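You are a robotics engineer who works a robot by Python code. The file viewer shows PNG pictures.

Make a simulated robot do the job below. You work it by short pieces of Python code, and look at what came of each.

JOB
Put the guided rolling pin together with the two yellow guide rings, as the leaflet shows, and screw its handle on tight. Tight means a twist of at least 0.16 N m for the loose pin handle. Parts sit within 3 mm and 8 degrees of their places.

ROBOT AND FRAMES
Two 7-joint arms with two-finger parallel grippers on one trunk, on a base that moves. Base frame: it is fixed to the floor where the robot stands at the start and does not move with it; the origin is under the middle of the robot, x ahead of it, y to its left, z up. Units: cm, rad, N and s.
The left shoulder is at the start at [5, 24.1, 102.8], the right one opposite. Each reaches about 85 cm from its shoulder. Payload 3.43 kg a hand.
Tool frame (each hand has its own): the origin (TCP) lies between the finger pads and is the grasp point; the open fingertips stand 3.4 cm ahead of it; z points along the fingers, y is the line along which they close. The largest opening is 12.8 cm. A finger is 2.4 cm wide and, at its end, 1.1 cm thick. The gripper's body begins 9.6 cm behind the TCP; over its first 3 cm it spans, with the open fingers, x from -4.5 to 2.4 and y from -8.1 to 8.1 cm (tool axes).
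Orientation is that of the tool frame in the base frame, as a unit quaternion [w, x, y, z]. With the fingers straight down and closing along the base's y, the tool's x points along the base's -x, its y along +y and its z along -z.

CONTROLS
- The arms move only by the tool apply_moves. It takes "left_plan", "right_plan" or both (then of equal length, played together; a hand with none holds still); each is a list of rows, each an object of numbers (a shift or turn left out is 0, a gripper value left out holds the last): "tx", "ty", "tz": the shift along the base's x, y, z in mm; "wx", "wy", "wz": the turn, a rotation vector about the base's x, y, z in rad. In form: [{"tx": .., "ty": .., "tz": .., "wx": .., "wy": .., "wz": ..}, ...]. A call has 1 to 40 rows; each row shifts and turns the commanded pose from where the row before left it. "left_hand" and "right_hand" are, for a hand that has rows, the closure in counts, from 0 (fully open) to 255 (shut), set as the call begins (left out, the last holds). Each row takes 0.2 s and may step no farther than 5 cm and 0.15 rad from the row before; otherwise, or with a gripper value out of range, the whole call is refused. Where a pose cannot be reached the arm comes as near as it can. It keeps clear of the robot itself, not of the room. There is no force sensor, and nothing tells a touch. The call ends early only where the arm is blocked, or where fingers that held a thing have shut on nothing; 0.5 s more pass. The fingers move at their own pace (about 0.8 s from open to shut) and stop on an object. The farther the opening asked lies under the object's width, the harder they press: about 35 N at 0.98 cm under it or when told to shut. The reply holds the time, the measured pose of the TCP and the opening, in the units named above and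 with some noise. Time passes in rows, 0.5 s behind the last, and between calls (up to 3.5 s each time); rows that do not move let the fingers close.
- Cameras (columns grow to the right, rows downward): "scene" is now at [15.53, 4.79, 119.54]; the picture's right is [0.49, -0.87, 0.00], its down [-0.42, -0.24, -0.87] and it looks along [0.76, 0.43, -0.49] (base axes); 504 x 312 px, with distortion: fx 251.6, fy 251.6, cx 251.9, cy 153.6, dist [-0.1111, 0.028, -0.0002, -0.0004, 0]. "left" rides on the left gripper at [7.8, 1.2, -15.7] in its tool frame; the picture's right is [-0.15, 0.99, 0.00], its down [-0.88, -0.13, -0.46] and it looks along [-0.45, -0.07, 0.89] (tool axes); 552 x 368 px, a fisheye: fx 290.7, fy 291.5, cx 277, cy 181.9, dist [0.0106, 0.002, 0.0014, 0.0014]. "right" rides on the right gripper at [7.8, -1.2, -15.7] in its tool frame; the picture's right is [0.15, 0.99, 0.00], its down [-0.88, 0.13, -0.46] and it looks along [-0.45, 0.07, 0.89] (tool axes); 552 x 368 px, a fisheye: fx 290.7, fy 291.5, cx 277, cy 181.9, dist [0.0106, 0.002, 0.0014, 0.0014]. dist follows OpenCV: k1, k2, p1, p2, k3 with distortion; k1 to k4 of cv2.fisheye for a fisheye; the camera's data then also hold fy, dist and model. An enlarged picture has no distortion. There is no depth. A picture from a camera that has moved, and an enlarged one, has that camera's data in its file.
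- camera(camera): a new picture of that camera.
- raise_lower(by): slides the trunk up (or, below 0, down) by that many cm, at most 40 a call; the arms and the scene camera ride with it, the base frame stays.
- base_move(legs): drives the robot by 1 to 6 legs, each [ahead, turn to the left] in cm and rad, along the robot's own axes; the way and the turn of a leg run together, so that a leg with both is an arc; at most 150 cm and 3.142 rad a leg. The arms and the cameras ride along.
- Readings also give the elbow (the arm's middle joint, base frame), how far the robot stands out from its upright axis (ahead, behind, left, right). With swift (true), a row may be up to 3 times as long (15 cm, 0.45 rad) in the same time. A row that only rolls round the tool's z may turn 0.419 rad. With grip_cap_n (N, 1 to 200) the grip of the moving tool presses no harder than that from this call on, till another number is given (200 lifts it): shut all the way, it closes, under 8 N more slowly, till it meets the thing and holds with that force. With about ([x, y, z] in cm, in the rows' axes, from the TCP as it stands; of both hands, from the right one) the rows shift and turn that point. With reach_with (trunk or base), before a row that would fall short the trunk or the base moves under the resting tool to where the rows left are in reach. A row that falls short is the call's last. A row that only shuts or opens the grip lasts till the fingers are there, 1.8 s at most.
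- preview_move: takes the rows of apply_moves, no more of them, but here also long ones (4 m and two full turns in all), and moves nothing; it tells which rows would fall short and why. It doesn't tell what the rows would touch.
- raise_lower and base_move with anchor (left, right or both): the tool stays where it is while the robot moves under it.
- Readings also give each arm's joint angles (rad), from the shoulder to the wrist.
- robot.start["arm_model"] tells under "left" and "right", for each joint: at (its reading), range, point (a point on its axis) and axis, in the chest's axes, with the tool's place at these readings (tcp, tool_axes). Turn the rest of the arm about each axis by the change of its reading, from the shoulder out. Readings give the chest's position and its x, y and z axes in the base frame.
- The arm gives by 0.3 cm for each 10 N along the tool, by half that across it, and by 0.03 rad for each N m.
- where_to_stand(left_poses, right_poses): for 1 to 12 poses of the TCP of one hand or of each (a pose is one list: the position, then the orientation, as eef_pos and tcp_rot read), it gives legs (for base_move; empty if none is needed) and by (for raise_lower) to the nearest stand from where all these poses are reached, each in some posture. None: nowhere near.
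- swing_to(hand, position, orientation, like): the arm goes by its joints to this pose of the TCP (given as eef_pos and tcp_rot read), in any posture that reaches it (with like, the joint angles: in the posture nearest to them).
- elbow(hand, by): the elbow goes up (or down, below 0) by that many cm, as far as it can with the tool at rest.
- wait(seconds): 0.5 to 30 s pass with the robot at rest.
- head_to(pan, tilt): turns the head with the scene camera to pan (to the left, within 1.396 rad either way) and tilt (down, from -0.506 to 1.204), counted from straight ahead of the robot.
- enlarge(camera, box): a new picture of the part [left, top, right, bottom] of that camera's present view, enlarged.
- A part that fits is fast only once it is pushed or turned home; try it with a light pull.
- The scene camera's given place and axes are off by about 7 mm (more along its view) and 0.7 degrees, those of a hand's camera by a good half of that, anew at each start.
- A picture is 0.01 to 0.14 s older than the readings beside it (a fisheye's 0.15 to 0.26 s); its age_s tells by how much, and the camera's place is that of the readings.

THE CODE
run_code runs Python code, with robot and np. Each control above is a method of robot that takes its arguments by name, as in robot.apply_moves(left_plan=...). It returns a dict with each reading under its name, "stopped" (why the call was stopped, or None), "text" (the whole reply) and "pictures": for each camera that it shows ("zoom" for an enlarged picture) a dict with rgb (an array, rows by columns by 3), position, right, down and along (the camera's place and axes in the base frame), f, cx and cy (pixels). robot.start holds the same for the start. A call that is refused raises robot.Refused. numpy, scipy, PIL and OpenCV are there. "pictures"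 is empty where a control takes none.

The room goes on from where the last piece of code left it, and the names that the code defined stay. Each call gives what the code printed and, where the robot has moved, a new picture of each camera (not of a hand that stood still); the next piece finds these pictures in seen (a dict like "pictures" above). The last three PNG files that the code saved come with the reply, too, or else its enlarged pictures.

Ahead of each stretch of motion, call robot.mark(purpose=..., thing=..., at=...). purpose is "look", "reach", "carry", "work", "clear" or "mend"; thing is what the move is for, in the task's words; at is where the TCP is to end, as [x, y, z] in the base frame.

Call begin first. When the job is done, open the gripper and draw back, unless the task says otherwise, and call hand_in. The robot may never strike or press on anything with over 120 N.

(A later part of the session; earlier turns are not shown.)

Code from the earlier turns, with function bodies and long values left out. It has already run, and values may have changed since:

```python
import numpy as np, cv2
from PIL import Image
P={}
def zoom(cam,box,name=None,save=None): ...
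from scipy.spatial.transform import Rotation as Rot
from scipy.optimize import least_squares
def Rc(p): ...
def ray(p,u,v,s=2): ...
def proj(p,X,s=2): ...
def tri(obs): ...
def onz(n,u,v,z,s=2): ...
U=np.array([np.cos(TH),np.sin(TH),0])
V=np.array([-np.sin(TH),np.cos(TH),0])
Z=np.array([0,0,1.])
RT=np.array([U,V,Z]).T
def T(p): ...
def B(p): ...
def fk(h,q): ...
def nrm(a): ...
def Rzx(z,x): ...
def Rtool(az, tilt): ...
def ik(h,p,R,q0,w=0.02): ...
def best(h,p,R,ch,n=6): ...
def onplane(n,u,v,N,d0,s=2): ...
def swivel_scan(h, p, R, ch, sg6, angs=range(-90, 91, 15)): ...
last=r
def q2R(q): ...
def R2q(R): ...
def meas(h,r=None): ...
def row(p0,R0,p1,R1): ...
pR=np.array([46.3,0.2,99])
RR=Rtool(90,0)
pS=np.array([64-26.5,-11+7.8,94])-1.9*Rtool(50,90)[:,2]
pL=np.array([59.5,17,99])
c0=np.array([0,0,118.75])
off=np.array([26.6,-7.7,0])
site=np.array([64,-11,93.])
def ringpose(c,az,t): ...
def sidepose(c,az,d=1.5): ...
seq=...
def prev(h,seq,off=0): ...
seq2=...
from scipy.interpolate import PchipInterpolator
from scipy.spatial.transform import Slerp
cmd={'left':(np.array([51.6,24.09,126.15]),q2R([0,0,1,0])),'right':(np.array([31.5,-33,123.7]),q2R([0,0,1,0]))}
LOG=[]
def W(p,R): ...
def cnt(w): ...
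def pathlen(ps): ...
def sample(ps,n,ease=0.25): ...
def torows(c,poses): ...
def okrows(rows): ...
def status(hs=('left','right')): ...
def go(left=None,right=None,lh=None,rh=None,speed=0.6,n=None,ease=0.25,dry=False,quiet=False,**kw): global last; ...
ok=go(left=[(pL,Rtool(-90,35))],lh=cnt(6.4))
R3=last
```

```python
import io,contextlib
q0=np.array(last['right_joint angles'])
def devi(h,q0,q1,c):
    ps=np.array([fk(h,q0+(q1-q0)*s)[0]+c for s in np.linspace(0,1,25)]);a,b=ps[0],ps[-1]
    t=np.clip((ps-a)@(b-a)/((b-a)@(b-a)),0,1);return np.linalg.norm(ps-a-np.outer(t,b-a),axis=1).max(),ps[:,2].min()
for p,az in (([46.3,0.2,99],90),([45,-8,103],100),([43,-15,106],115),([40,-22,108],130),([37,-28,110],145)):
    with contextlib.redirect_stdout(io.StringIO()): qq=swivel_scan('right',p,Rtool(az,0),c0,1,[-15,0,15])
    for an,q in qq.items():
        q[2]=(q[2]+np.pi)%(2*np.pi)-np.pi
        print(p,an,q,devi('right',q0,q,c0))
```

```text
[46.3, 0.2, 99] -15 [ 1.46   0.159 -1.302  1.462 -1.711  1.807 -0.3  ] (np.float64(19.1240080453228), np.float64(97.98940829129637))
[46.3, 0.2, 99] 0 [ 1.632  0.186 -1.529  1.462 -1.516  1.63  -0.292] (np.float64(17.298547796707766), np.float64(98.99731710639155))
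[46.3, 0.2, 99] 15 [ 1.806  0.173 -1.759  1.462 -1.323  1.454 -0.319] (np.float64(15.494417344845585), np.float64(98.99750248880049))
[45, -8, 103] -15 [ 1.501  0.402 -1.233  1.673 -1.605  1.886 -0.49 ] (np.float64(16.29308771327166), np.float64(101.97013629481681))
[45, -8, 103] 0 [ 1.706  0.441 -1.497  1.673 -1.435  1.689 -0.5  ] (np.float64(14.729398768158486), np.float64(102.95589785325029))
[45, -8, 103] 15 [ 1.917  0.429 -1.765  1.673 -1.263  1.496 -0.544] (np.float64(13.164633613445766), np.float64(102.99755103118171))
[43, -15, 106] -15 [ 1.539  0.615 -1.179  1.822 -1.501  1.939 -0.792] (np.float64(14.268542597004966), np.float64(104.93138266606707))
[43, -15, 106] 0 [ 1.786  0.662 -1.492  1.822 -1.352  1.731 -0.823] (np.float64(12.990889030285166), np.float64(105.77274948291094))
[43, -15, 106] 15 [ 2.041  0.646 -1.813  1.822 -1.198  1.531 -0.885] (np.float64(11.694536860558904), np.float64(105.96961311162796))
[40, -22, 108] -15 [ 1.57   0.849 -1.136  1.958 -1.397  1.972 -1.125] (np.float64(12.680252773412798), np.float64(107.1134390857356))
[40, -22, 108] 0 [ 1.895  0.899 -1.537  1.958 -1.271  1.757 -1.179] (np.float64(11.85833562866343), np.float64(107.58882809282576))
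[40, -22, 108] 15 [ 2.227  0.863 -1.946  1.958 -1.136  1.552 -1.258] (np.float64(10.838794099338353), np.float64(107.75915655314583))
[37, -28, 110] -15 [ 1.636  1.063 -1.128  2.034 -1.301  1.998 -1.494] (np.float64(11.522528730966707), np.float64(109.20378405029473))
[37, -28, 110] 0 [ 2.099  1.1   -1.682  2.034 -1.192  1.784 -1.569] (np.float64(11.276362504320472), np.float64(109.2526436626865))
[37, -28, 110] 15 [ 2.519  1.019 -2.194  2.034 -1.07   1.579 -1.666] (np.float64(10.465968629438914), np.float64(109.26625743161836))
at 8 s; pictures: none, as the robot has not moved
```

```python
pR=np.array([45,-9,103.]);RR=Rtool(100,0)
robot.mark(purpose='reach',thing='the pin axle with its fixed handle',at=list(pR))
last=robot.swing_to(hand='right',position=list(pR),orientation=R2q(RR),like=[1.8,0.46,-1.62,1.68,-1.35,1.6,-0.53])
cmd['right']=(pR,RR);status()
```

```text
Traceback (most recent call last):
  File "code19", line 4, in <module>
    last=robot.swing_to(hand='right',position=list(pR),orientation=R2q(RR),like=[1.8,0.46,-1.62,1.68,-1.35,1.6,-0.53])
Refused: it found no way there; nothing moved
at 8 s; pictures: scene
```

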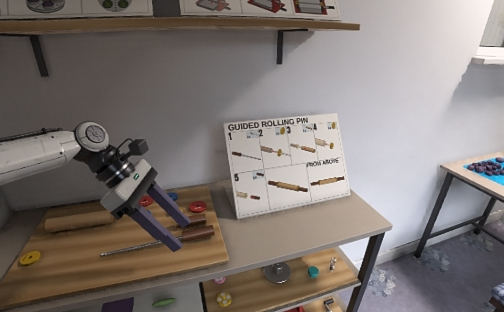

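```python
done=False
for p,az in (([43,-15,106],115),([40,-22,108],130),([37,-28,110],145)):
    with contextlib.redirect_stdout(io.StringIO()): qq=swivel_scan('right',p,Rtool(az,0),c0,1,[10,-10])
    for an,q in qq.items():
        q[2]=(q[2]+np.pi)%(2*np.pi)-np.pi
        try:
            robot.mark(purpose='reach',thing='the pin axle with its fixed handle',at=p)
            last=robot.swing_to(hand='right',position=p,orientation=R2q(Rtool(az,0)),like=[float(a) for a in q])
            cmd['right']=(np.array(p,float),Rtool(az,0));done=True;print(p,an,'ok');break
        except robot.Refused as e: print(p,an,e)
    if done:break
status()
```

```text
[43, -15, 106] 10 ok
t 12.6 stopped None chest [  0.015   0.016 118.67 ]
left tcp [61.683 -1.121 99.15 ] err [-0.188  0.036  0.15 ] [ 0.004  0.    -0.   ] grip 6.36 
   q [1.726, 0.607, -1.895, 1.044, 2.393, -1.234, 1.826] elbow [ 42.025  29.472 121.96 ]
right tcp [ 36.878 -27.015 106.01 ] err [ 0.151 -0.088  0.01 ] [-0.    -0.003 -0.004] grip 12.8 
   q [1.916, 0.663, -1.655, 1.822, -1.276, 1.628, -0.848] elbow [ 15.779 -48.323 127.44 ]
at 13 s; pictures: scene, right
```

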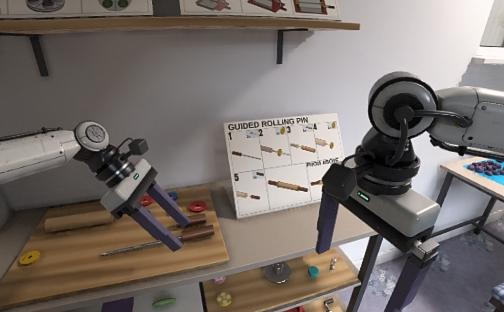

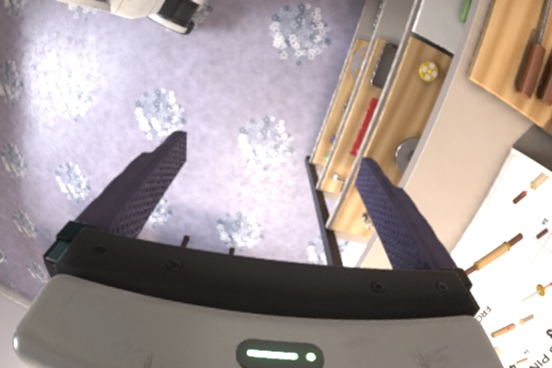

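```python
P['r4']=seen['right'];R4=last
p=zoom('right',[440,0,552,170],'r4A')
robot.mark(purpose='reach',thing='the pin axle with its fixed handle',at=list(B([69.5,-22.5,106])))
last=robot.base_move(legs=[[23,0],[4.6,0.297]])
print(last['text'])
if not last['stopped']:
    robot.mark(purpose='look',thing='the parts on the board',at=list(B([69.5,-22.5,106])))
    last=robot.head_to(pan=0.15,tilt=0.8)
```

```text
time_s: 15.5
left_eef_pos: [79.42, 34.13, 99.17]
left_tcp_rot: [0.178, 0.767, -0.568, 0.241]
left_grip_width: 6.36
left_joint angles: [1.726, 0.609, -1.894, 1.045, 2.393, -1.236, 1.826]
left_elbow: [45.84, 48.33, 122.01]
right_eef_pos: [73.01, -1.27, 106.02]
right_tcp_rot: [-0.001, 0.406, 0.914, 0.0]
right_grip_width: 12.8
right_joint angles: [1.915, 0.665, -1.651, 1.824, -1.276, 1.63, -0.852]
right_elbow: [67.72, -30.85, 127.25]
trunk travel left (down, up): [-35.9, 4.2]
robot x, y, heading: [27.98, 0.12, 0.3]
stands out: [65.9, 28.0, 47.0, 47.7]
chest position: [27.71, 0.55, 118.74]
chest axes: [[0.9564, 0.292, 0.0], [-0.292, 0.9564, 0.0], [0.0, 0.0, 1.0]]
head pan, tilt: [0.002, 0.45]
at 17 s; pictures: scene, right, left, 050_zoom.png
```

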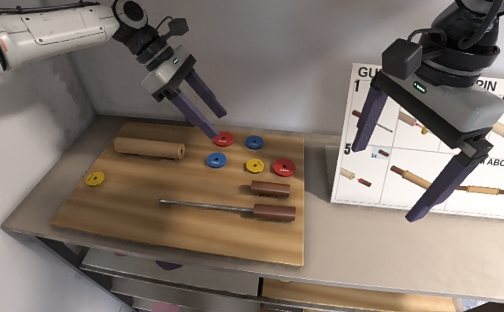

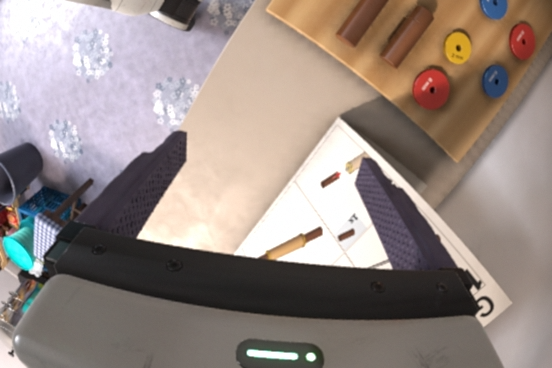

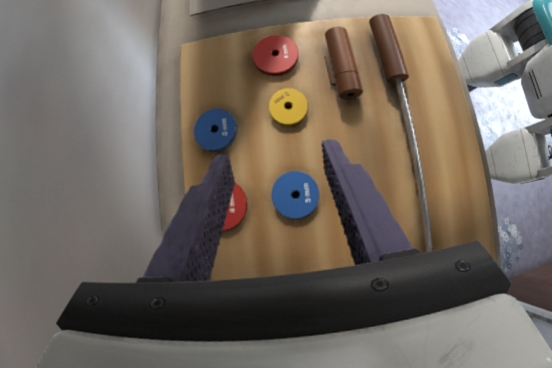

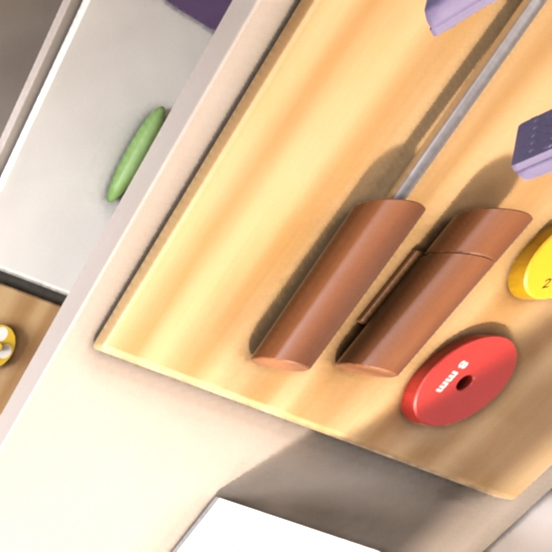

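```python
R5=last
for h in('left','right'): cmd[h]=meas(h)
status()
P['s5']=seen['scene'];P['l5']=seen['left'];P['r5']=seen['right']
p=zoom('scene',[175,125,315,225],'s5A','a.png')
p=zoom('scene',[45,115,200,235],'s5B')
p=zoom('scene',[150,185,315,272],'s5C')
p=zoom('scene',[130,40,260,145],'s5gl')
p=zoom('scene',[325,55,504,230],'s5gr')
p=zoom('left',[175,5,445,230],'l5A','b.png')
p=zoom('right',[325,0,552,175],'r5A','c.png')
for n in ['s5A','l5A','r5A']: print({a:b for a,b in P[n].items() if a!='rgb'})
```

```text
t 16.7 stopped None chest [ 26.68  -7.58 118.74]
left tcp [85.949  9.419 99.17 ] err [0. 0. 0.] [0. 0. 0.] grip 6.36 
   q [1.726, 0.609, -1.894, 1.045, 2.393, -1.236, 1.826] elbow [ 57.977  32.799 122.01 ]
right tcp [ 69.47  -22.558 106.03 ] err [0. 0. 0.] [0. 0. 0.] grip 12.8 
   q [1.915, 0.665, -1.651, 1.824, -1.276, 1.63, -0.852] elbow [ 55.727 -49.318 127.25 ]
{'position': array([ 42.13,   6.4 , 132.84]), 'right': array([ 0.431, -0.902,  0.   ]), 'down': array([-0.645, -0.308, -0.699]), 'along': array([ 0.631,  0.301, -0.715]), 'f': 773.1, 'cx': 273.7, 'cy': 88.7, 'age_s': 0.118}
{'position': array([ 77.69,  36.33, 116.53]), 'right': array([-0.982, -0.172, -0.082]), 'down': array([-0.161,  0.979, -0.128]), 'along': array([ 0.102, -0.113, -0.988]), 'f': 470.3, 'cx': 196.9, 'cy': 418.2, 'age_s': 0.231}
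{'position': array([ 67.02,   3.67, 121.73]), 'right': array([ 0.635,  0.772, -0.   ]), 'down': array([ 0.688, -0.565,  0.455]), 'along': array([ 0.352, -0.289, -0.89 ]), 'f': 365.4, 'cx': -61.1, 'cy': 482.2, 'age_s': 0.204}
at 17 s; pictures: a.png, b.png, c.png
```

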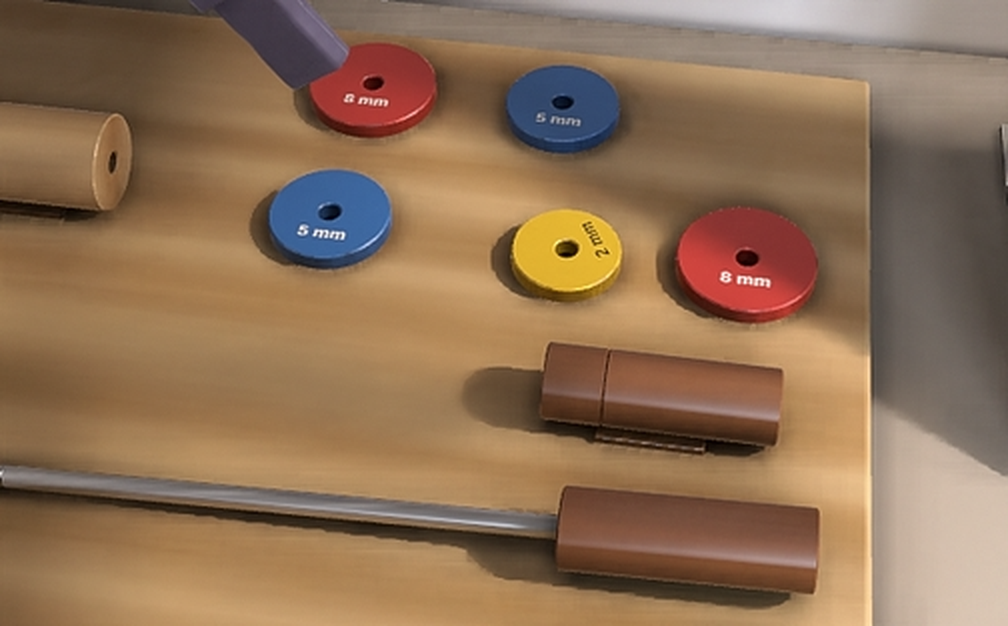

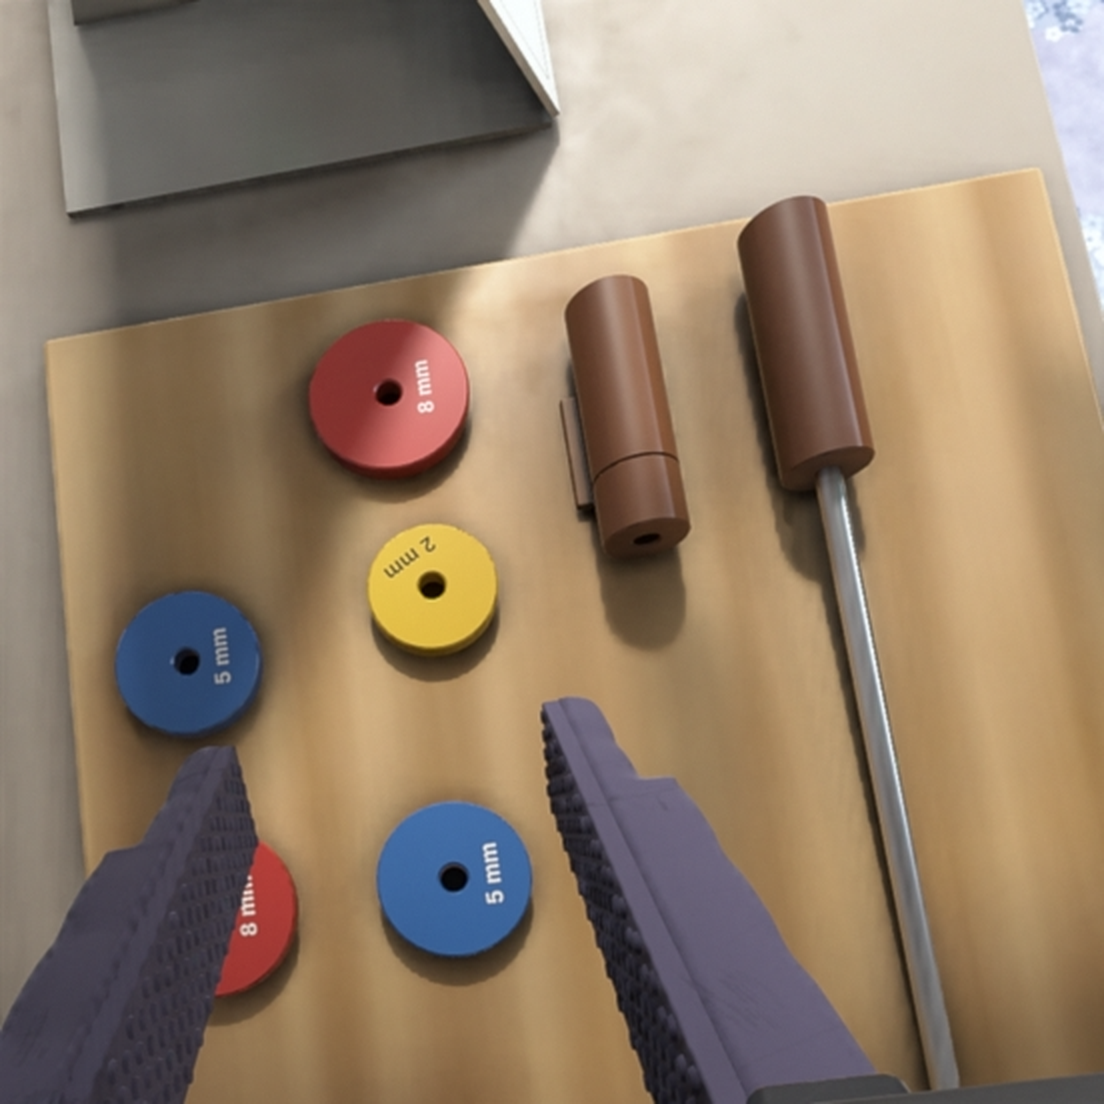

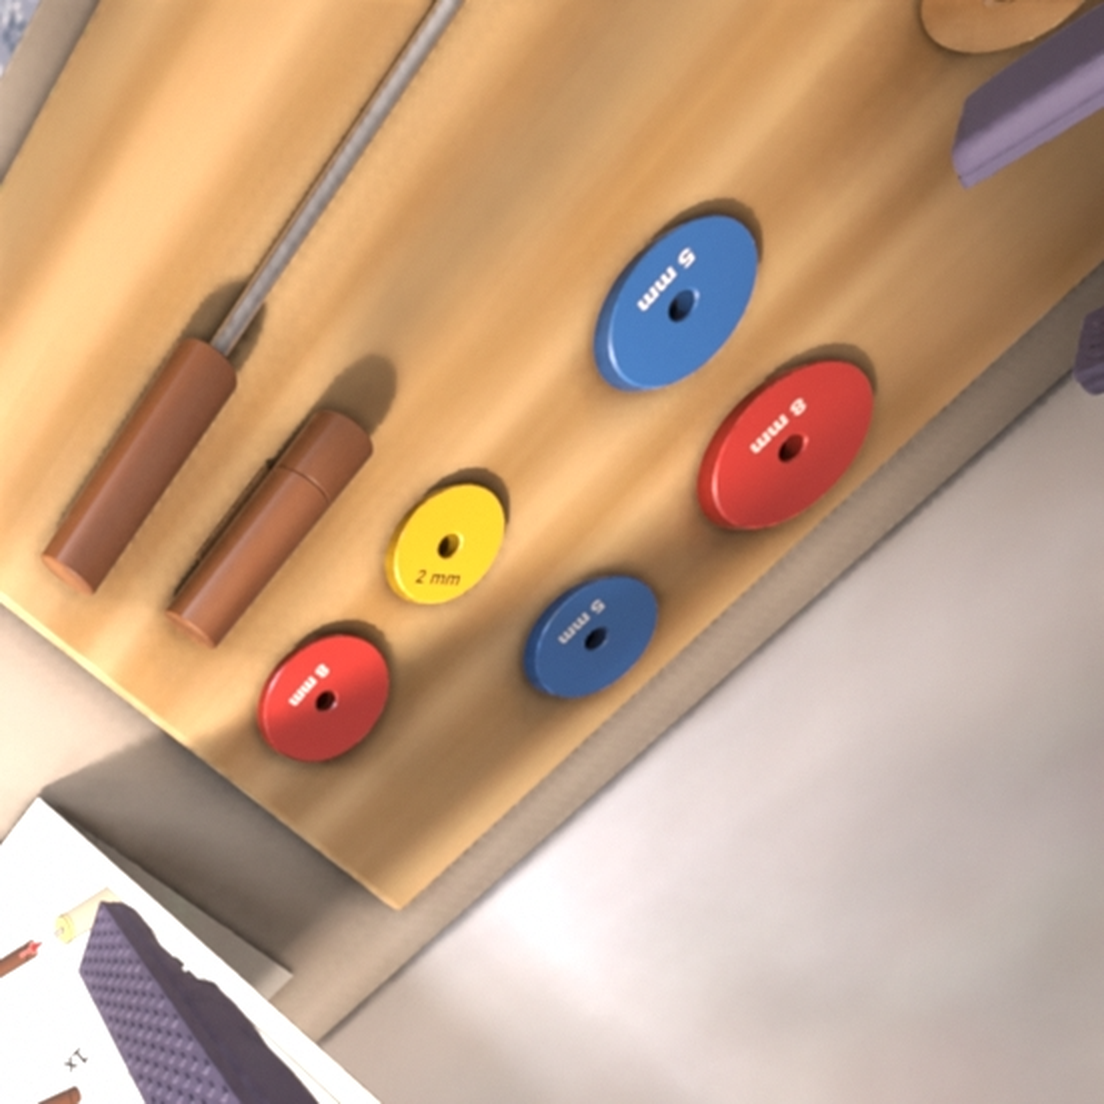

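```python
def show(n,save): p=P[n];Image.fromarray(p['rgb']).resize((p['rgb'].shape[1]*2,p['rgb'].shape[0]*2),Image.LANCZOS).save(save)
show('s5B','a.png');show('s5gl','b.png');show('s5gr','c.png')
```

```text
at 17 s; pictures: a.png, b.png, c.png
```

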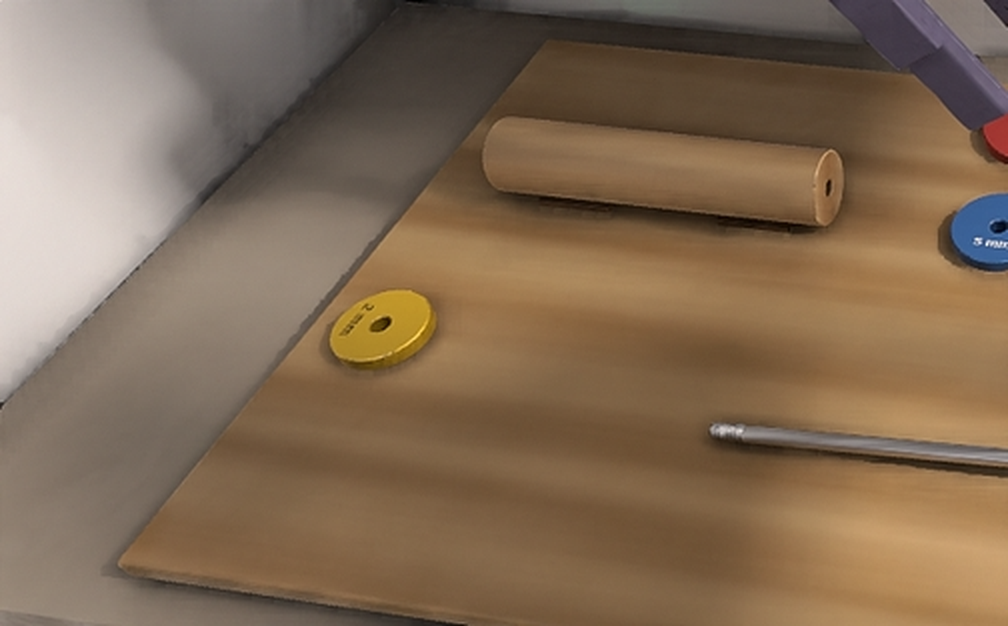

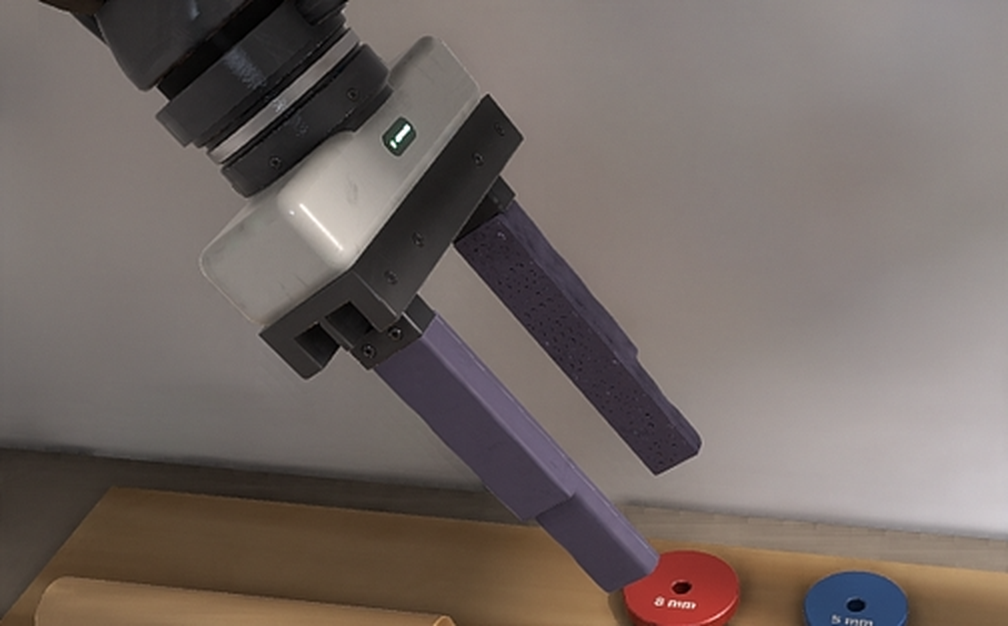

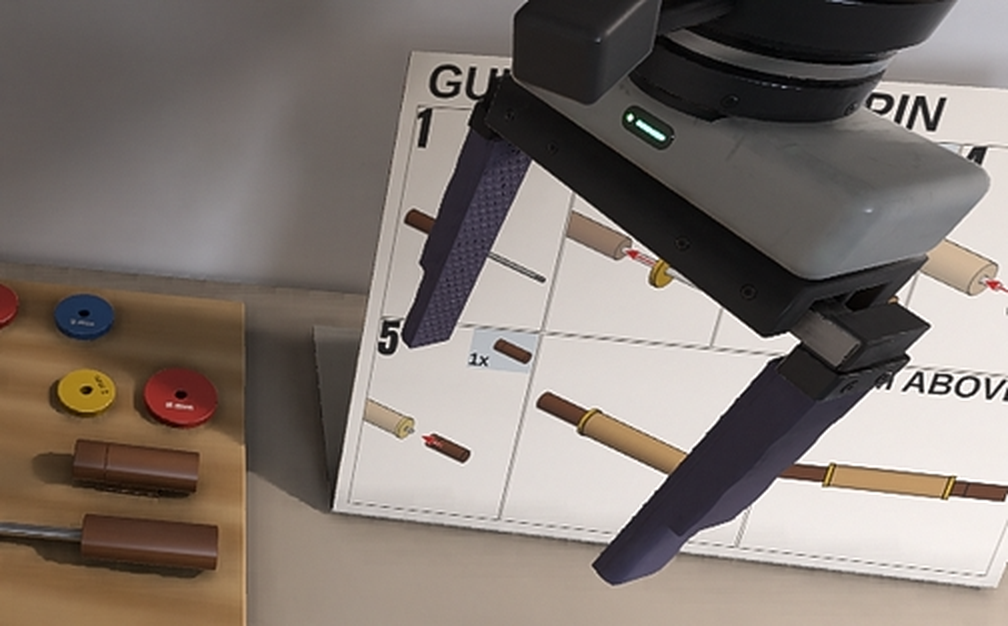

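```python
OBS={ # picture: {feature:(u,v)} in doubled pixels
'sA':dict(yA=(484,257),blue=(153,217),red=(735,271),blue2=(449,136),red2=(189,114),BR=(861,143)),
'sB':dict(yB=(195,386),BL=(405,118),bh=(924,250)),
's1A':dict(yA=(637,217),blue=(415,241),red=(787,191),blue2=(609,148),red2=(435,168),BR=(856,103),FR=(980,472),bh=(191,241)),
's2A':dict(yA=(633,212),blue=(406,245),red=(790,177),blue2=(601,114),red2=(420,143),BR=(856,43),FR=(994,548),bh=(177,258)),
's5A':dict(yA=(566,248),blue=(329,211),red=(746,257),blue2=(562,102),red2=(372,82),BR=(869,82),bh=(112,161)),
's5B':dict(yB=(380,323),BL=(549,40),FL=(119,563),bh=(829,187)),
'lA':dict(yA=(666,739),blue=(968,648)),
'lB':dict(yB=(666,348),BL=(828,860),bh=(134,875)),
'lAll':dict(FL=(888,279)),
'l2A':dict(yA=(561,750),blue=(843,656),red=(378,838),blue2=(694,920),red2=(923,835)),
'l3A':dict(yA=(557,843),red=(471,646),BR=(139,666),FR=(1050,224)),
'l5A':dict(yA=(432,585),blue=(453,876),red=(388,392),blue2=(186,661),BR=(47,341),FR=(1040,169)),
'r4A':dict(red=(931,765),FR=(192,689)),
'r5A':dict(yA=(451,545),blue=(683,305),red=(326,700),blue2=(596,638),red2=(793,448),BR=(400,908)),
}
def gid(n): return n[0]+(''.join(__import__('itertools').takewhile(str.isdigit,n[1:])) or '0')
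for h,rr,n in(('left',robot.start,'l0'),('left',R3,'l3'),('left',R5,'l5'),('right',robot.start,'r0'),('right',R4,'r4'),('right',R5,'r5')):
    p,R=meas(h,rr);print(n,R.T@(P[n]['position']-p),Rot.from_matrix(R.T@Rc(P[n])).as_rotvec())
CAL={c:np.zeros(6) for c in 'slr'};VN={}
def corr(p,d):
    R=Rc(p);R2=R@Rot.from_rotvec(d[3:]).as_matrix();q=dict(p);q['position']=np.array(p['position'])+R@d[:3];q['right'],q['down'],q['along']=R2.T;return q
def C(n): return corr(P[n],CAL[n[0]]+VN.get(gid(n),0))
KN=[] # known points: picture, X, uv, sigma px
def bundle():
    feats=sorted({f for o in OBS.values() for f in o});gs=sorted({gid(n) for n in OBS}|{gid(k[0]) for k in KN})
    X0=np.array([tri([(n,*o[f]) for n,o in OBS.items() if f in o])[0] for f in feats])
    ring=[feats.index(f) for f in('yA','yB','blue','blue2','red','red2')];brd=[feats.index(f) for f in('BR','BL','FR','FL')]
    sg={'s':np.array([.5,.5,.8,.009,.009,.009]),'l':np.array([.3,.3,.45,.005,.005,.005])};sg['r']=sg['l']
    def un(x): return dict(zip('slr',x[:18].reshape(3,6))),dict(zip(gs,x[18:18+6*len(gs)].reshape(-1,6))),x[18+6*len(gs):].reshape(-1,3)
    def f(x,pr=False):
        cal,vn,X=un(x);res=[]
        for n,o in OBS.items():
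            e=proj(corr(P[n],cal[n[0]]+vn[gid(n)]),X[[feats.index(k) for k in o]])-np.array(list(o.values()));res.append(e.ravel()/1.0)
            if pr: print(n,np.round(e.ravel(),1))
        for n,Xk,uv,s in KN:
            e=proj(corr(P[n],cal[n[0]]+vn[gid(n)]),Xk)-uv;res.append(e.ravel()/s)
            if pr: print('K',n,np.round(e.ravel(),1))
        res+=[cal[c]/sg[c] for c in 'slr']+[vn[g]/np.array([.06]*3+[.0012]*3) for g in gs]
        res+=[(X[ring,2]-X[ring,2].mean())/0.02,(X[brd,2]-X[brd,2].mean())/0.05]
        return np.concatenate(res)
    s=least_squares(f,np.r_[np.zeros(18+6*len(gs)),X0.ravel()],x_scale='jac');f(s.x,True)
    cal,vn,X=un(s.x);sd=un(np.sqrt(np.diag(np.linalg.inv(s.jac.T@s.jac))))
    CAL.update(cal);VN.update(vn);print('cost',2*s.cost,len(s.fun)-len(s.x))
    for c in 'slr':print(c,cal[c],'sd',sd[0][c])
    for k,x,e in zip(feats,X,sd[2]):print(k,T(x),e)
    return dict(zip(feats,X))
F=bundle()
print({g:np.round(v,3) for g,v in VN.items()})
```

```text
l0 [  7.742   1.155 -15.82 ] [-0.349 -0.405  1.681]
l3 [  7.789   1.123 -15.887] [-0.35  -0.406  1.683]
l5 [  7.795   1.067 -15.723] [-0.351 -0.406  1.683]
r0 [  7.69  -1.23 -15.81] [-0.39  -0.339  1.395]
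r4 [  7.795  -1.336 -15.688] [-0.387 -0.335  1.397]
r5 [  7.703  -1.166 -15.685] [-0.391 -0.337  1.396]
sA [-0.7 -0.6  1.2 -0.1 -0.3 -0.7  0.6  0.1  0.1 -0.1  0.1  0.8]
sB [-1.6  0.4  1.1  0.  -0.4  0.2]
s1A [-0.8  0.2  0.5 -0.7  0.   0.8  0.4 -0.3  0.3  0.2 -1.4 -0.3  0.5 -0.2  0.4  0.3]
s2A [ 0.3  0.2 -0.1 -0.2 -1.1 -0.6  0.   0.1  0.4  0.5 -0.4 -0.3  1.2  1.3 -0.1 -1.1]
s5A [-0.2  0.5 -0.2  0.6  1.  -0.3  0.2 -0.4  0.5  0.7 -2.  -0.3  0.4 -0.1]
s5B [ 0.6  0.5  0.2 -0.9 -0.3 -0.5 -0.6 -0.2]
lA [ 0.   0.5  0.5 -0.2]
lB [-0.5  1.2  0.6 -1.1 -0.3 -0.5]
lAll [-0.5 -0.2]
l2A [-0.6  0.3 -0.6 -0.4 -0.3  0.8  0.8 -0.5  0.8 -0.4]
l3A [-1.4  0.1 -0.9 -1.1 -0.6 -2.6  3.2  2.5]
l5A [ 0.1  0.3  0.2  1.2 -0.3  0.1  1.   0.4 -0.2  1.2 -1.  -2.2]
r4A [-0.9 -2.   2.   1.3]
r5A [-1.8 -1.   0.4  0.2 -0.5 -0.5  0.7  1.   0.6  0.5 -0.8  1.2]
cost 205.74589180072775 107
s [ 0.25  -0.14   1.349  0.01   0.002  0.001] sd [0.133 0.187 0.171 0.002 0.002 0.001]
l [ 0.092 -0.6   -0.031 -0.003 -0.002  0.005] sd [0.088 0.109 0.221 0.002 0.001 0.002]
r [ 0.588  0.291 -0.589  0.003 -0.001 -0.015] sd [0.113 0.149 0.245 0.003 0.003 0.002]
BL [97.658 41.11  85.308] [0.173 0.163 0.231]
BR [ 97.428 -12.876  85.352] [0.142 0.113 0.227]
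FL [61.609 40.95  85.303] [0.105 0.143 0.231]
FR [ 61.633 -13.017  85.273] [0.092 0.102 0.222]
bh [85.488 18.079 87.458] [0.118 0.101 0.225]
blue [85.078  8.972 86.262] [0.103 0.088 0.222]
blue2 [93.079  0.481 86.263] [0.121 0.098 0.223]
red [85.1   -8.06  86.262] [0.111 0.099 0.222]
red2 [93.072  8.994 86.271] [0.12  0.097 0.223]
yA [84.482 -0.883 86.258] [0.105 0.093 0.222]
yB [74.385 36.901 86.272] [0.107 0.118 0.222]
{'l0': array([-0.008,  0.002,  0.066, -0.   , -0.001, -0.002]), 'l2': array([ 0.003, -0.028, -0.011,  0.001,  0.   , -0.001]), 'l3': array([ 0.018, -0.103, -0.058,  0.   , -0.001,  0.007]), 'l5': array([-0.01 ,  0.104,  0.002, -0.001,  0.001, -0.004]), 'r4': array([ 0.127, -0.087, -0.058,  0.002,  0.002, -0.002]), 'r5': array([-0.104,  0.099,  0.048, -0.001, -0.002,  0.001]), 's0': array([-0.041, -0.017, -0.037,  0.   , -0.   , -0.   ]), 's1': array([ 0.023,  0.006,  0.032, -0.   ,  0.   , -0.   ]), 's2': array([ 0.045,  0.003, -0.023,  0.   ,  0.001,  0.   ]), 's5': array([-0.023,  0.007,  0.036, -0.   , -0.001,  0.   ])}
at 17 s; pictures: none, as the robot has not moved
```

```python
MOUNT={'l':(np.array([7.77,1.14,-15.75]),Rot.from_rotvec([-0.350,-0.4057,1.6823]).as_matrix()),'r':(np.array([7.76,-1.22,-15.72]),Rot.from_rotvec([-0.3893,-0.337,1.396]).as_matrix())}
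print(MOUNT['l'][1].T,MOUNT['r'][1].T)
def toolcam(n):
    q=dict(P[n]);q['position']=MOUNT[n[0]][0];q['right'],q['down'],q['along']=MOUNT[n[0]][1].T;return corr(q,CAL[n[0]])
def fingers(w):
    L=[]
    for s in(1,-1):
        y=s*w/2;L.append(np.array([[1.2,y,-6],[1.2,y,3.4],[-1.2,y,3.4],[-1.2,y,-6]]));L.append(np.array([[1.2,y,3.4],[1.2,y+s*1.1,3.4],[-1.2,y+s*1.1,3.4],[-1.2,y,3.4]]))
    return L
def overlay(p,lines,save,col=(0,255,0),s=2):
    im=cv2.resize(np.ascontiguousarray(p['rgb']),None,fx=s,fy=s,interpolation=cv2.INTER_CUBIC)
    for L in lines:
        uv=proj(p,L,s);cv2.polylines(im,[np.round(np.clip(uv,-1e4,1e4)*16).astype(np.int32)],False,col,1,cv2.LINE_AA,4)
    Image.fromarray(im).save(save)
zoom('left',[205,85,355,215],'l5f');overlay(toolcam('l5f'),fingers(6.36),'a.png')
zoom('right',[165,75,385,220],'r5f');overlay(toolcam('r5f'),fingers(12.8),'b.png')
p,R=meas('left');overlay(C('s5gl'),[L@R.T+p for L in fingers(6.36)],'c.png')
```

```text
[[-0.147  0.989 -0.   ]
 [-0.88  -0.131 -0.456]
 [-0.451 -0.067  0.89 ]] [[ 0.146  0.989  0.001]
 [-0.881  0.13  -0.456]
 [-0.451  0.066  0.89 ]]
at 17 s; pictures: a.png, b.png, c.png
```

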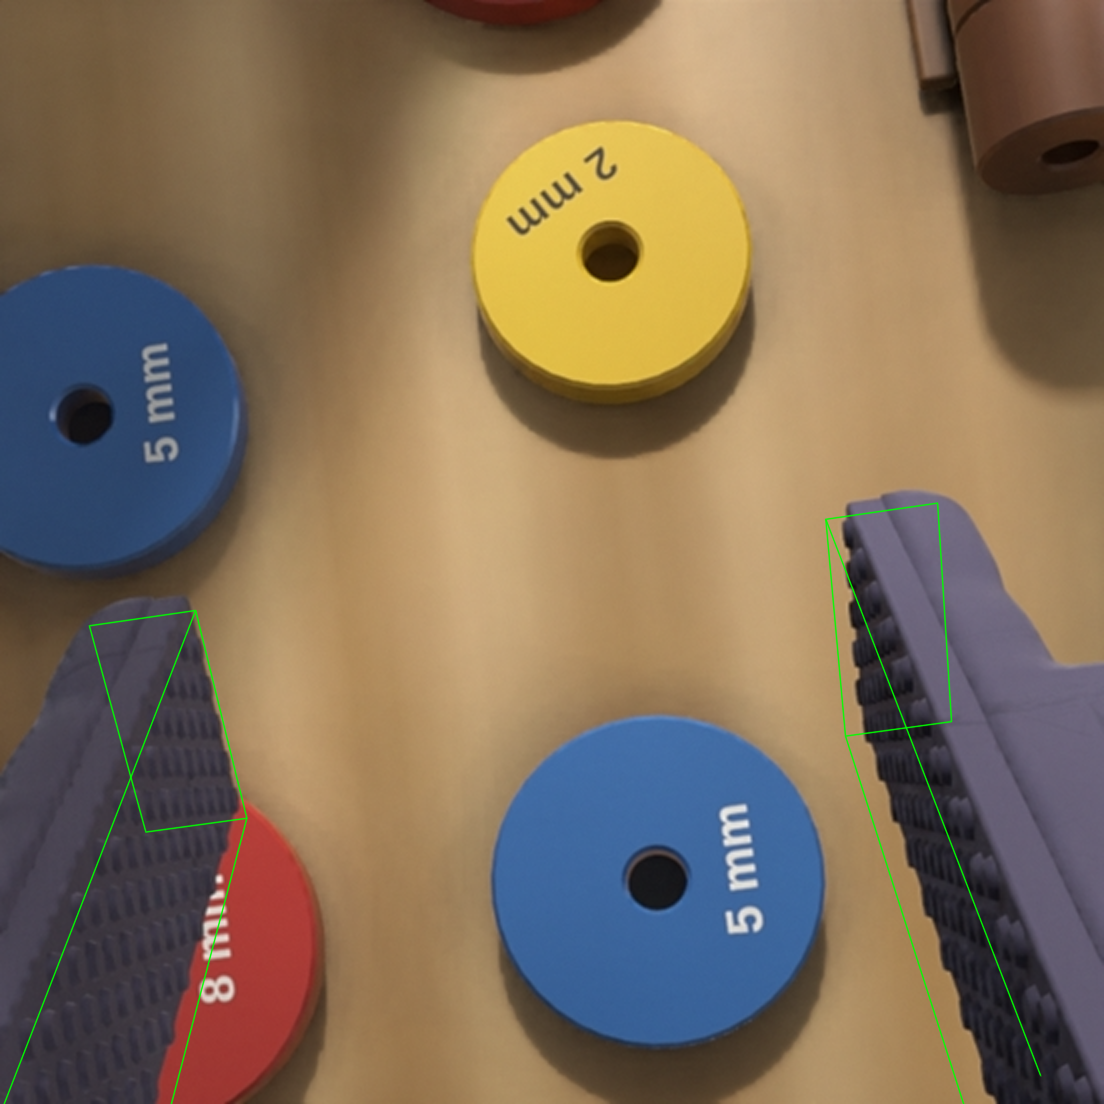

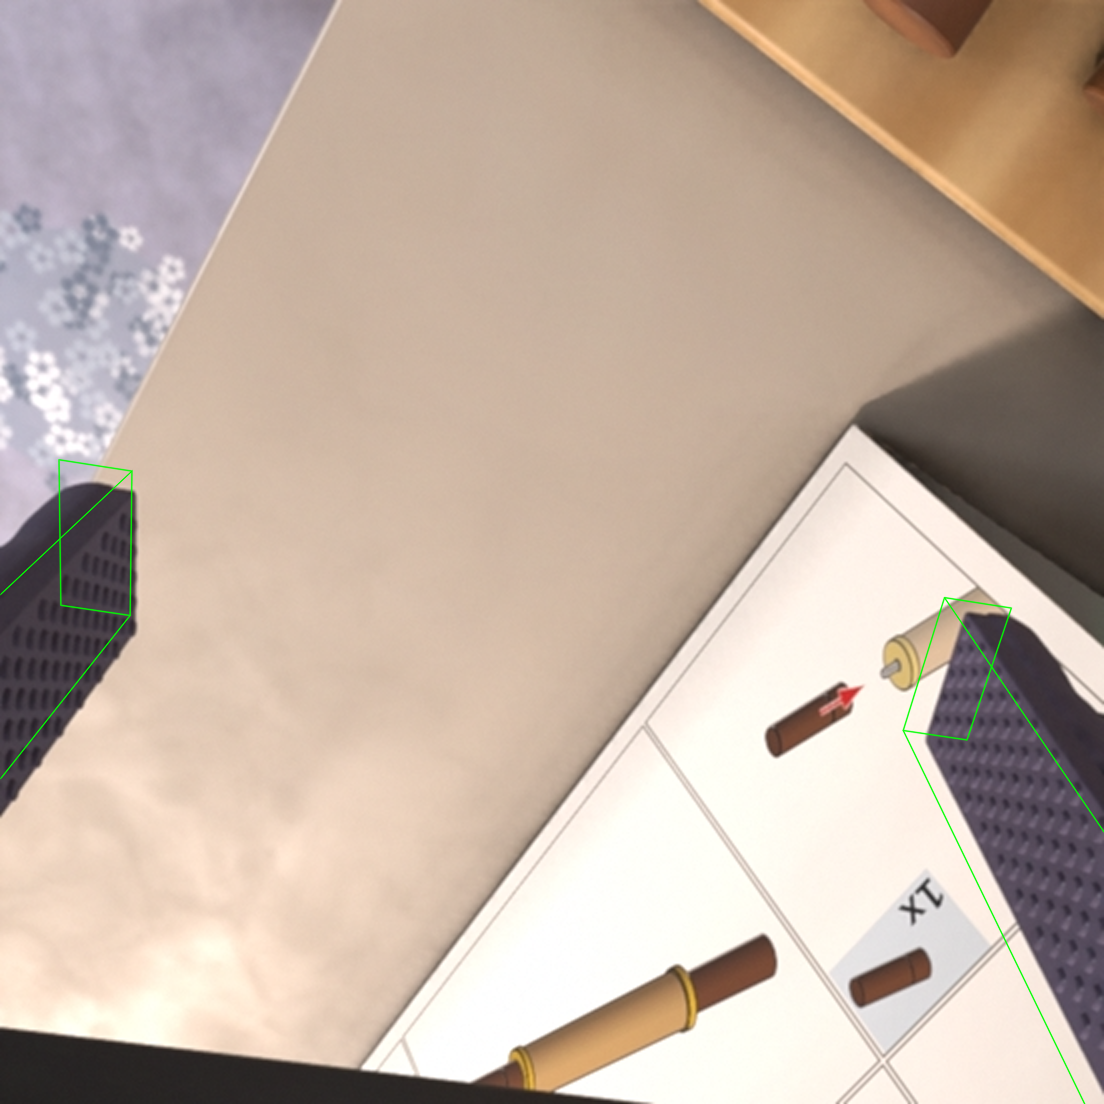

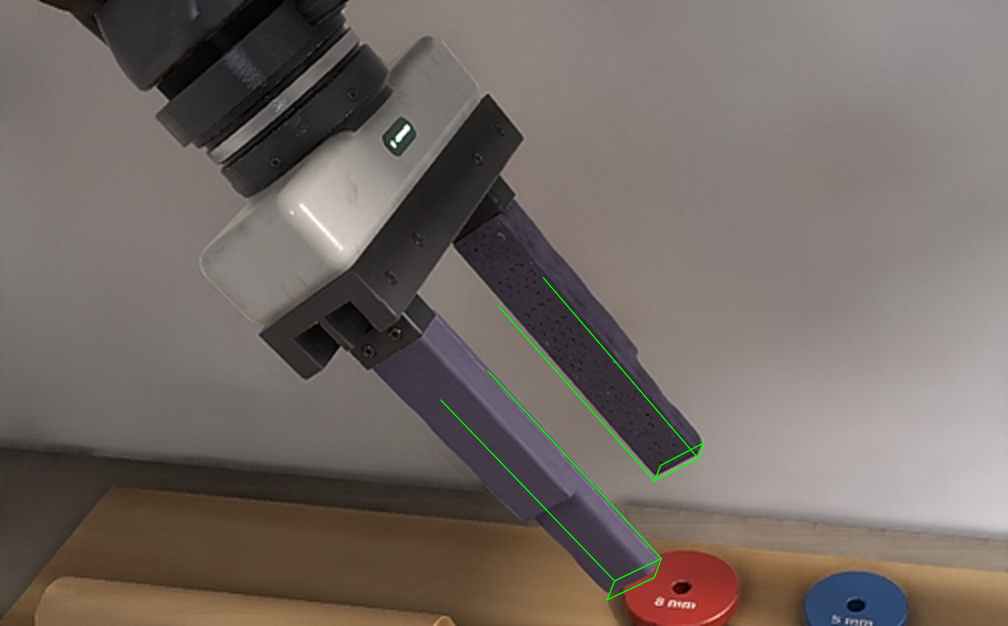

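```python
def ft(sx,sy,w): return np.array([1.2*sx,sy*(w/2+0.06),3.4])
TK=[('l5f',ft(1,1,6.36),(845,503),3),('l5f',ft(1,-1,6.36),(186,595),3),('l5f',ft(-1,-1,6.36),(243,808),5),
('r5f',ft(1,-1,12.8),(136,490),2),('r5f',ft(-1,-1,12.8),(135,633),3),('r5f',ft(1,1,12.8),(965,612),2),('r5f',ft(-1,1,12.8),(926,740),3),
('lAll',ft(1,1,12.8),(513,529),2),('lAll',ft(-1,1,12.8),(513,594),2),('lAll',ft(1,-1,12.8),(93,588),2),('lAll',ft(-1,-1,12.8),(111,657),2)]
XK=[('s5gl','l5',ft(-1,-1,6.36),(656,476),1.5),('s5gl','l5',ft(1,-1,6.36),(699,451),1.5),
('s5gr','r5',ft(1,1,12.8),(413,349),1.5),('s5gr','r5',ft(-1,1,12.8),(447,341),1.5),
('s1g','l0',ft(1,1,12.8),(251,595),1.5),('s1g','l0',ft(-1,1,12.8),(304,573),1.5),('s1g','l0',ft(1,-1,12.8),(620,596),1.5)]
def toolpose(n,vn=None):
    q=corr(P[n],np.zeros(6) if vn is None else vn);R=Rc(q)@MOUNT[n[0]][1].T;return q['position']-R@MOUNT[n[0]][0],R
def toolcam(n,cal=None):
    q=dict(P[n]);q['position']=MOUNT[n[0]][0];q['right'],q['down'],q['along']=MOUNT[n[0]][1].T;return corr(q,(cal or CAL)[n[0]])
def bundle(pr=True):
    feats=sorted({f for o in OBS.values() for f in o});gs=sorted({gid(n) for n in OBS}|{gid(k[0]) for k in XK}|{gid(k[1]) for k in XK})
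    X0=np.array([tri([(n,*o[f]) for n,o in OBS.items() if f in o])[0] for f in feats])
    ring=[feats.index(f) for f in('yA','yB','blue','blue2','red','red2')];brd=[feats.index(f) for f in('BR','BL','FR','FL')]
    sg={'s':np.array([.5,.5,.9,.009,.009,.009]),'l':np.array([.3,.3,.5,.005,.005,.005])};sg['r']=sg['l']
    def un(x): return dict(zip('slr',x[:18].reshape(3,6))),dict(zip(gs,x[18:18+6*len(gs)].reshape(-1,6))),x[18+6*len(gs):].reshape(-1,3)
    def f(x,pr=False):
        cal,vn,X=un(x);res=[]
        for n,o in OBS.items():
            e=proj(corr(P[n],cal[n[0]]+vn[gid(n)]),X[[feats.index(k) for k in o]])-np.array(list(o.values()))
            res.append((e/np.array([[2.0 if k[0] in'BF' else 0.8] for k in o])).ravel())
            if pr and np.abs(e).max()>2: print(n,np.round(e.ravel(),1))
        for n,Xk,uv,s in TK:
            e=proj(toolcam(n,cal),Xk)-uv;res.append(e.ravel()/s)
            if pr: print('T',n,np.round(e.ravel(),1),end=' ')
        for n,hn,Xk,uv,s in XK:
            p,R=toolpose(hn,vn[gid(hn)]);e=proj(corr(P[n],cal[n[0]]+vn[gid(n)]),p+R@Xk)-uv;res.append(e.ravel()/s)
            if pr: print('X',n,np.round(e.ravel(),1),end=' ')
        res+=[cal[c]/sg[c] for c in 'slr']+[vn[g]/(np.array([.05]*3+[.001]*3) if g[0]=='s' else np.array([.08]*3+[.003]*3)) for g in gs]
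        res+=[(X[ring,2]-X[ring,2].mean())/0.02,(X[brd,2]-X[brd,2].mean())/0.05]
        return np.concatenate(res)
    s=least_squares(f,np.r_[np.zeros(18+6*len(gs)),X0.ravel()],x_scale='jac');f(s.x,pr)
    cal,vn,X=un(s.x);sd=un(np.sqrt(np.diag(np.linalg.inv(s.jac.T@s.jac))))
    CAL.update(cal);VN.update(vn);print('\ncost',2*s.cost,len(s.fun)-len(s.x))
    for c in 'slr':print(c,cal[c],'sd',sd[0][c])
    for k,x,e in zip(feats,X,sd[2]):print(k,T(x),e)
    return dict(zip(feats,X))
F=bundle()
for g,v in VN.items(): print(g,v)
```

```text
sA [-0.6 -0.4  1.7 -0.1 -0.9 -0.   0.1  0.4  0.1 -0.2 -0.6  2.1]
s2A [ 0.5  0.2  0.1 -0.  -0.8 -0.5 -0.1 -0.   0.2  0.3  0.1 -0.5  2.2  2.7 -0.2 -0.5]
s5A [-0.2  0.3  0.2  0.3  0.3 -0.  -0.1 -0.1  0.6  0.4 -2.6  0.7  0.6 -0.2]
l3A [-0.4  0.6 -0.2 -0.7 -0.2 -2.   4.3  1.3]
r4A [-0.5 -0.7  6.1  2.9]
T l5f [-3.  -2.4] T l5f [1.7 0.8] T l5f [-2.7  0.1] T r5f [ 0.2 -1.1] T r5f [0.4 0.8] T r5f [-0.1 -1.4] T r5f [-2.8  3.8] T lAll [-2.4 -2. ] T lAll [-1.9  5.6] T lAll [ 0.2 -0.3] T lAll [ 3.9 -2.8] X s5gl [-2.4 -1.2] X s5gl [-1.   1.2] X s5gr [-2.5 -0.4] X s5gr [ 3.6 -1.7] X s1g [1.5 1. ] X s1g [-0.7 -0.3] X s1g [-2.2 -0.5] 
cost 150.95407692221306 143
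s [-0.155 -0.068  1.479  0.008  0.008 -0.   ] sd [0.103 0.094 0.09  0.002 0.002 0.001]
l [ 0.046 -0.439  0.348 -0.001 -0.002  0.005] sd [0.045 0.046 0.051 0.002 0.002 0.002]
r [ 0.349 -0.063 -0.399 -0.001 -0.001 -0.007] sd [0.058 0.069 0.057 0.003 0.002 0.002]
BL [97.547 40.88  85.04 ] [0.176 0.188 0.107]
BR [ 97.446 -13.002  85.075] [0.135 0.083 0.098]
FL [61.642 40.771 85.045] [0.101 0.167 0.108]
FR [ 61.644 -12.992  85.026] [0.078 0.064 0.092]
bh [85.452 17.967 87.22 ] [0.093 0.085 0.086]
blue [85.095  8.892 86.006] [0.076 0.066 0.077]
blue2 [93.078  0.395 86.008] [0.091 0.07  0.08 ]
red [85.1   -8.113 86.02 ] [0.082 0.063 0.077]
red2 [93.08   8.894 86.013] [0.094 0.076 0.08 ]
yA [84.5   -0.946 86.011] [0.077 0.061 0.077]
yB [74.374 36.734 86.018] [0.086 0.115 0.078]
l0 [-0.024  0.011  0.069  0.001 -0.    -0.004]
l2 [-0.011 -0.033 -0.049  0.001  0.    -0.003]
l3 [ 0.024 -0.072 -0.091  0.001 -0.002  0.011]
l5 [ 0.01  -0.011 -0.005 -0.     0.002 -0.003]
r4 [ 0.145 -0.069 -0.027  0.004  0.003 -0.006]
r5 [-0.06   0.002  0.064 -0.002 -0.001  0.001]
s0 [-0.009 -0.002  0.015 -0.    -0.001  0.   ]
s1 [-0.002  0.014 -0.004 -0.     0.    -0.   ]
s2 [ 0.009 -0.007 -0.009  0.     0.     0.   ]
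s5 [ 0.001 -0.005  0.003 -0.     0.    -0.   ]
at 17 s; pictures: none, as the robot has not moved
```

```python
from scipy.ndimage import map_coordinates,gaussian_filter
def perp(a):
    e=nrm(np.cross(a,U if abs(a@U)<0.8 else V));return e,np.cross(a,e)
def circ(c,a,r,n=48):
    e,f=perp(a);t=np.linspace(0,2*np.pi,n,endpoint=False);rad=np.outer(np.cos(t),e)+np.outer(np.sin(t),f)
    return c+r*rad,np.cross(a,rad),rad
def sil(cam,c,a,r,ts):
    d=cam['position']-c;d=d-a*(d@a);D=np.linalg.norm(d);d/=D;e=np.cross(a,d);co=r/D;si=np.sqrt(1-co*co)
    X=np.vstack([c+np.outer(ts,a)+r*(co*d+s*si*e) for s in(1,-1)]);return X,np.tile(a,(len(X),1)),np.ones(len(X),bool)
def rim(cam,c,a,r,mode='vis',n=48):
    # end rim with outward normal a; 'out': only where it is an outline
    X,t,rad=circ(c,a,r,n);v=cam['position']-X;face=(v@a)>0;side=(v*rad).sum(1)>0
    return X,t,{'vis':face|side,'out':face^side,'all':face|True}[mode]
def cyl(cam,c,a,r,L,mode='out',n=16):
    return [sil(cam,c,a,r,np.linspace(0.04,0.96,n)*L),rim(cam,c,-a,r,mode),rim(cam,c+a*L,a,r,mode)]
def cat(ls): return [np.concatenate(x) for x in zip(*ls)]
def find(cam,X,t,rng,thr=6):
    uv=proj(cam,X,1);tt=proj(cam,X+0.01*t,1)-uv;tt/=np.linalg.norm(tt,axis=1)[:,None];nn=np.c_[-tt[:,1],tt[:,0]]
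    if 'sm' not in cam: cam['sm']=gaussian_filter(cam['rgb'].astype(float),(0.7,0.7,0))
    s=np.arange(-rng,rng+.01,0.25);pr=0
    for k in(-1,0,1):
        q=uv[:,None]+s[None,:,None]*nn[:,None]+k*tt[:,None]
        pr=pr+np.stack([map_coordinates(cam['sm'][...,c],[q[...,1],q[...,0]],order=1,mode='nearest') for c in range(3)],-1)/3
    g=np.linalg.norm(gaussian_filter(np.gradient(pr,0.25,axis=1),(0,2,0)),axis=2);i=(g*np.exp(-0.5*(s/rng)**2)).argmax(1);k=np.arange(len(i))
    H,Wd=cam['rgb'].shape[:2]
    ok=(g[k,i]>thr)&(i>1)&(i<len(s)-2)&(uv[:,0]>3)&(uv[:,0]<Wd-4)&(uv[:,1]>3)&(uv[:,1]<H-4)
    return uv+s[i][:,None]*nn,nn,ok
def fit(model,x0,cams,rngs=(6,4,2.5,2.5),prior=None,saves=None,pr=True,thr=6):
    x=np.array(x0,float)
    for rg in rngs:
        E=[]
        for i,c in enumerate(cams):
            X,t,v=cat(model(x,c,i));e,nn,ok=find(c,X,t,rg,thr);E.append((e,nn,ok&v))
        def f(x):
            res=[((proj(c,cat(model(x,c,i))[0],1)-e)*nn).sum(1)[ok] for i,(c,(e,nn,ok)) in enumerate(zip(cams,E))]
            res=np.concatenate(res);res=np.sign(res)*0.7*np.sqrt(np.log1p((res/0.7)**2))
            return np.r_[res,prior(x)] if prior else res
        s=least_squares(f,x,max_nfev=25);x=s.x
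    if pr:
        sd=np.sqrt(np.abs(np.diag(np.linalg.pinv(s.jac.T@s.jac))))*0.5;print('x',x,'sd',sd,'med',np.median(np.abs(s.fun)).round(2),[int(e[2].sum()) for e in E])
    for i,sv in (saves or {}).items():
        c=cams[i];im=cv2.resize(np.ascontiguousarray(c['rgb']),None,fx=2,fy=2,interpolation=cv2.INTER_CUBIC);X,t,v=cat(model(x,c,i))
        for q in proj(c,X[v]): cv2.circle(im,tuple(int(a) for a in np.round(np.clip(q,-1e4,1e4)*16)),24,(0,255,0),-1,cv2.LINE_AA,4)
        Image.fromarray(im).save(sv)
    return x
cams=[C(n) for n in('l5A','s5A','r5A','l2A','s5C','s2A','lA')]
def m_axle(x,c,i):
    p=B(x[:3]);a=B(nrm([x[3],1,x[4]]))
    return cyl(c,p,-a,x[5],x[6])+[sil(c,p,a,x[7],np.linspace(2,20,20))]
xa=fit(m_axle,[71.6,-2.8,86.6,0,-0.05,1.5,9,0.4],cams,saves={0:'a.png'})
def m_cyl(x,c,i): return cyl(c,B(x[:3]),B(nrm([x[3],1,x[4]])),x[5],x[6])
xl=fit(m_cyl,[77.6,-10,86.7,0,0,1.5,8.5],cams,saves={1:'b.png'})
xb=fit(m_cyl,[85.45,18,87.2,0,0,2.0,18],[C(n) for n in('s5B','sB','s2B','s5A')],saves={0:'c.png'})
def m_ring(x,c,i): return [rim(c,B(x[:3]),Z,x[3],'out'),rim(c,B(x[:3])-Z*x[4],-Z,x[3],'out'),rim(c,B(x[:3]),Z,x[5],'all',24)]
xr=fit(m_ring,[84.5,-0.95,86,2.2,0.8,0.47],[C(n) for n in('l5f','s5A','r5A','l2A','sA')],rngs=(4,3,2))
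X,e=tri([('l2A',997,155),('s5B',709,430)]);print(T(X))
```

```text
x [71.456 -2.57  86.604 -0.005 -0.043  1.401  9.2    0.289] sd [0.003 0.004 0.005 0.    0.    0.003 0.012 0.003] med 0.35 [92, 89, 74, 108, 88, 93, 95]
x [77.471 -9.56  86.604 -0.001 -0.003  1.406  8.413] sd [0.007 0.004 0.01  0.001 0.002 0.003 0.006] med 0.25 [67, 75, 67, 67, 74, 68, 70]
x [85.36  17.936 87.247  0.001 -0.001  1.998 17.927] sd [0.027 0.008 0.02  0.003 0.002 0.004 0.016] med 0.24 [80, 77, 80, 33]
x [84.508 -0.947 85.993  2.169  0.767  0.459] sd [0.003 0.003 0.006 0.003 0.012 0.003] med 0.26 [72, 71, 72, 70, 68]
[70.895 19.112 85.709]
at 17 s; pictures: a.png, b.png, c.png
```

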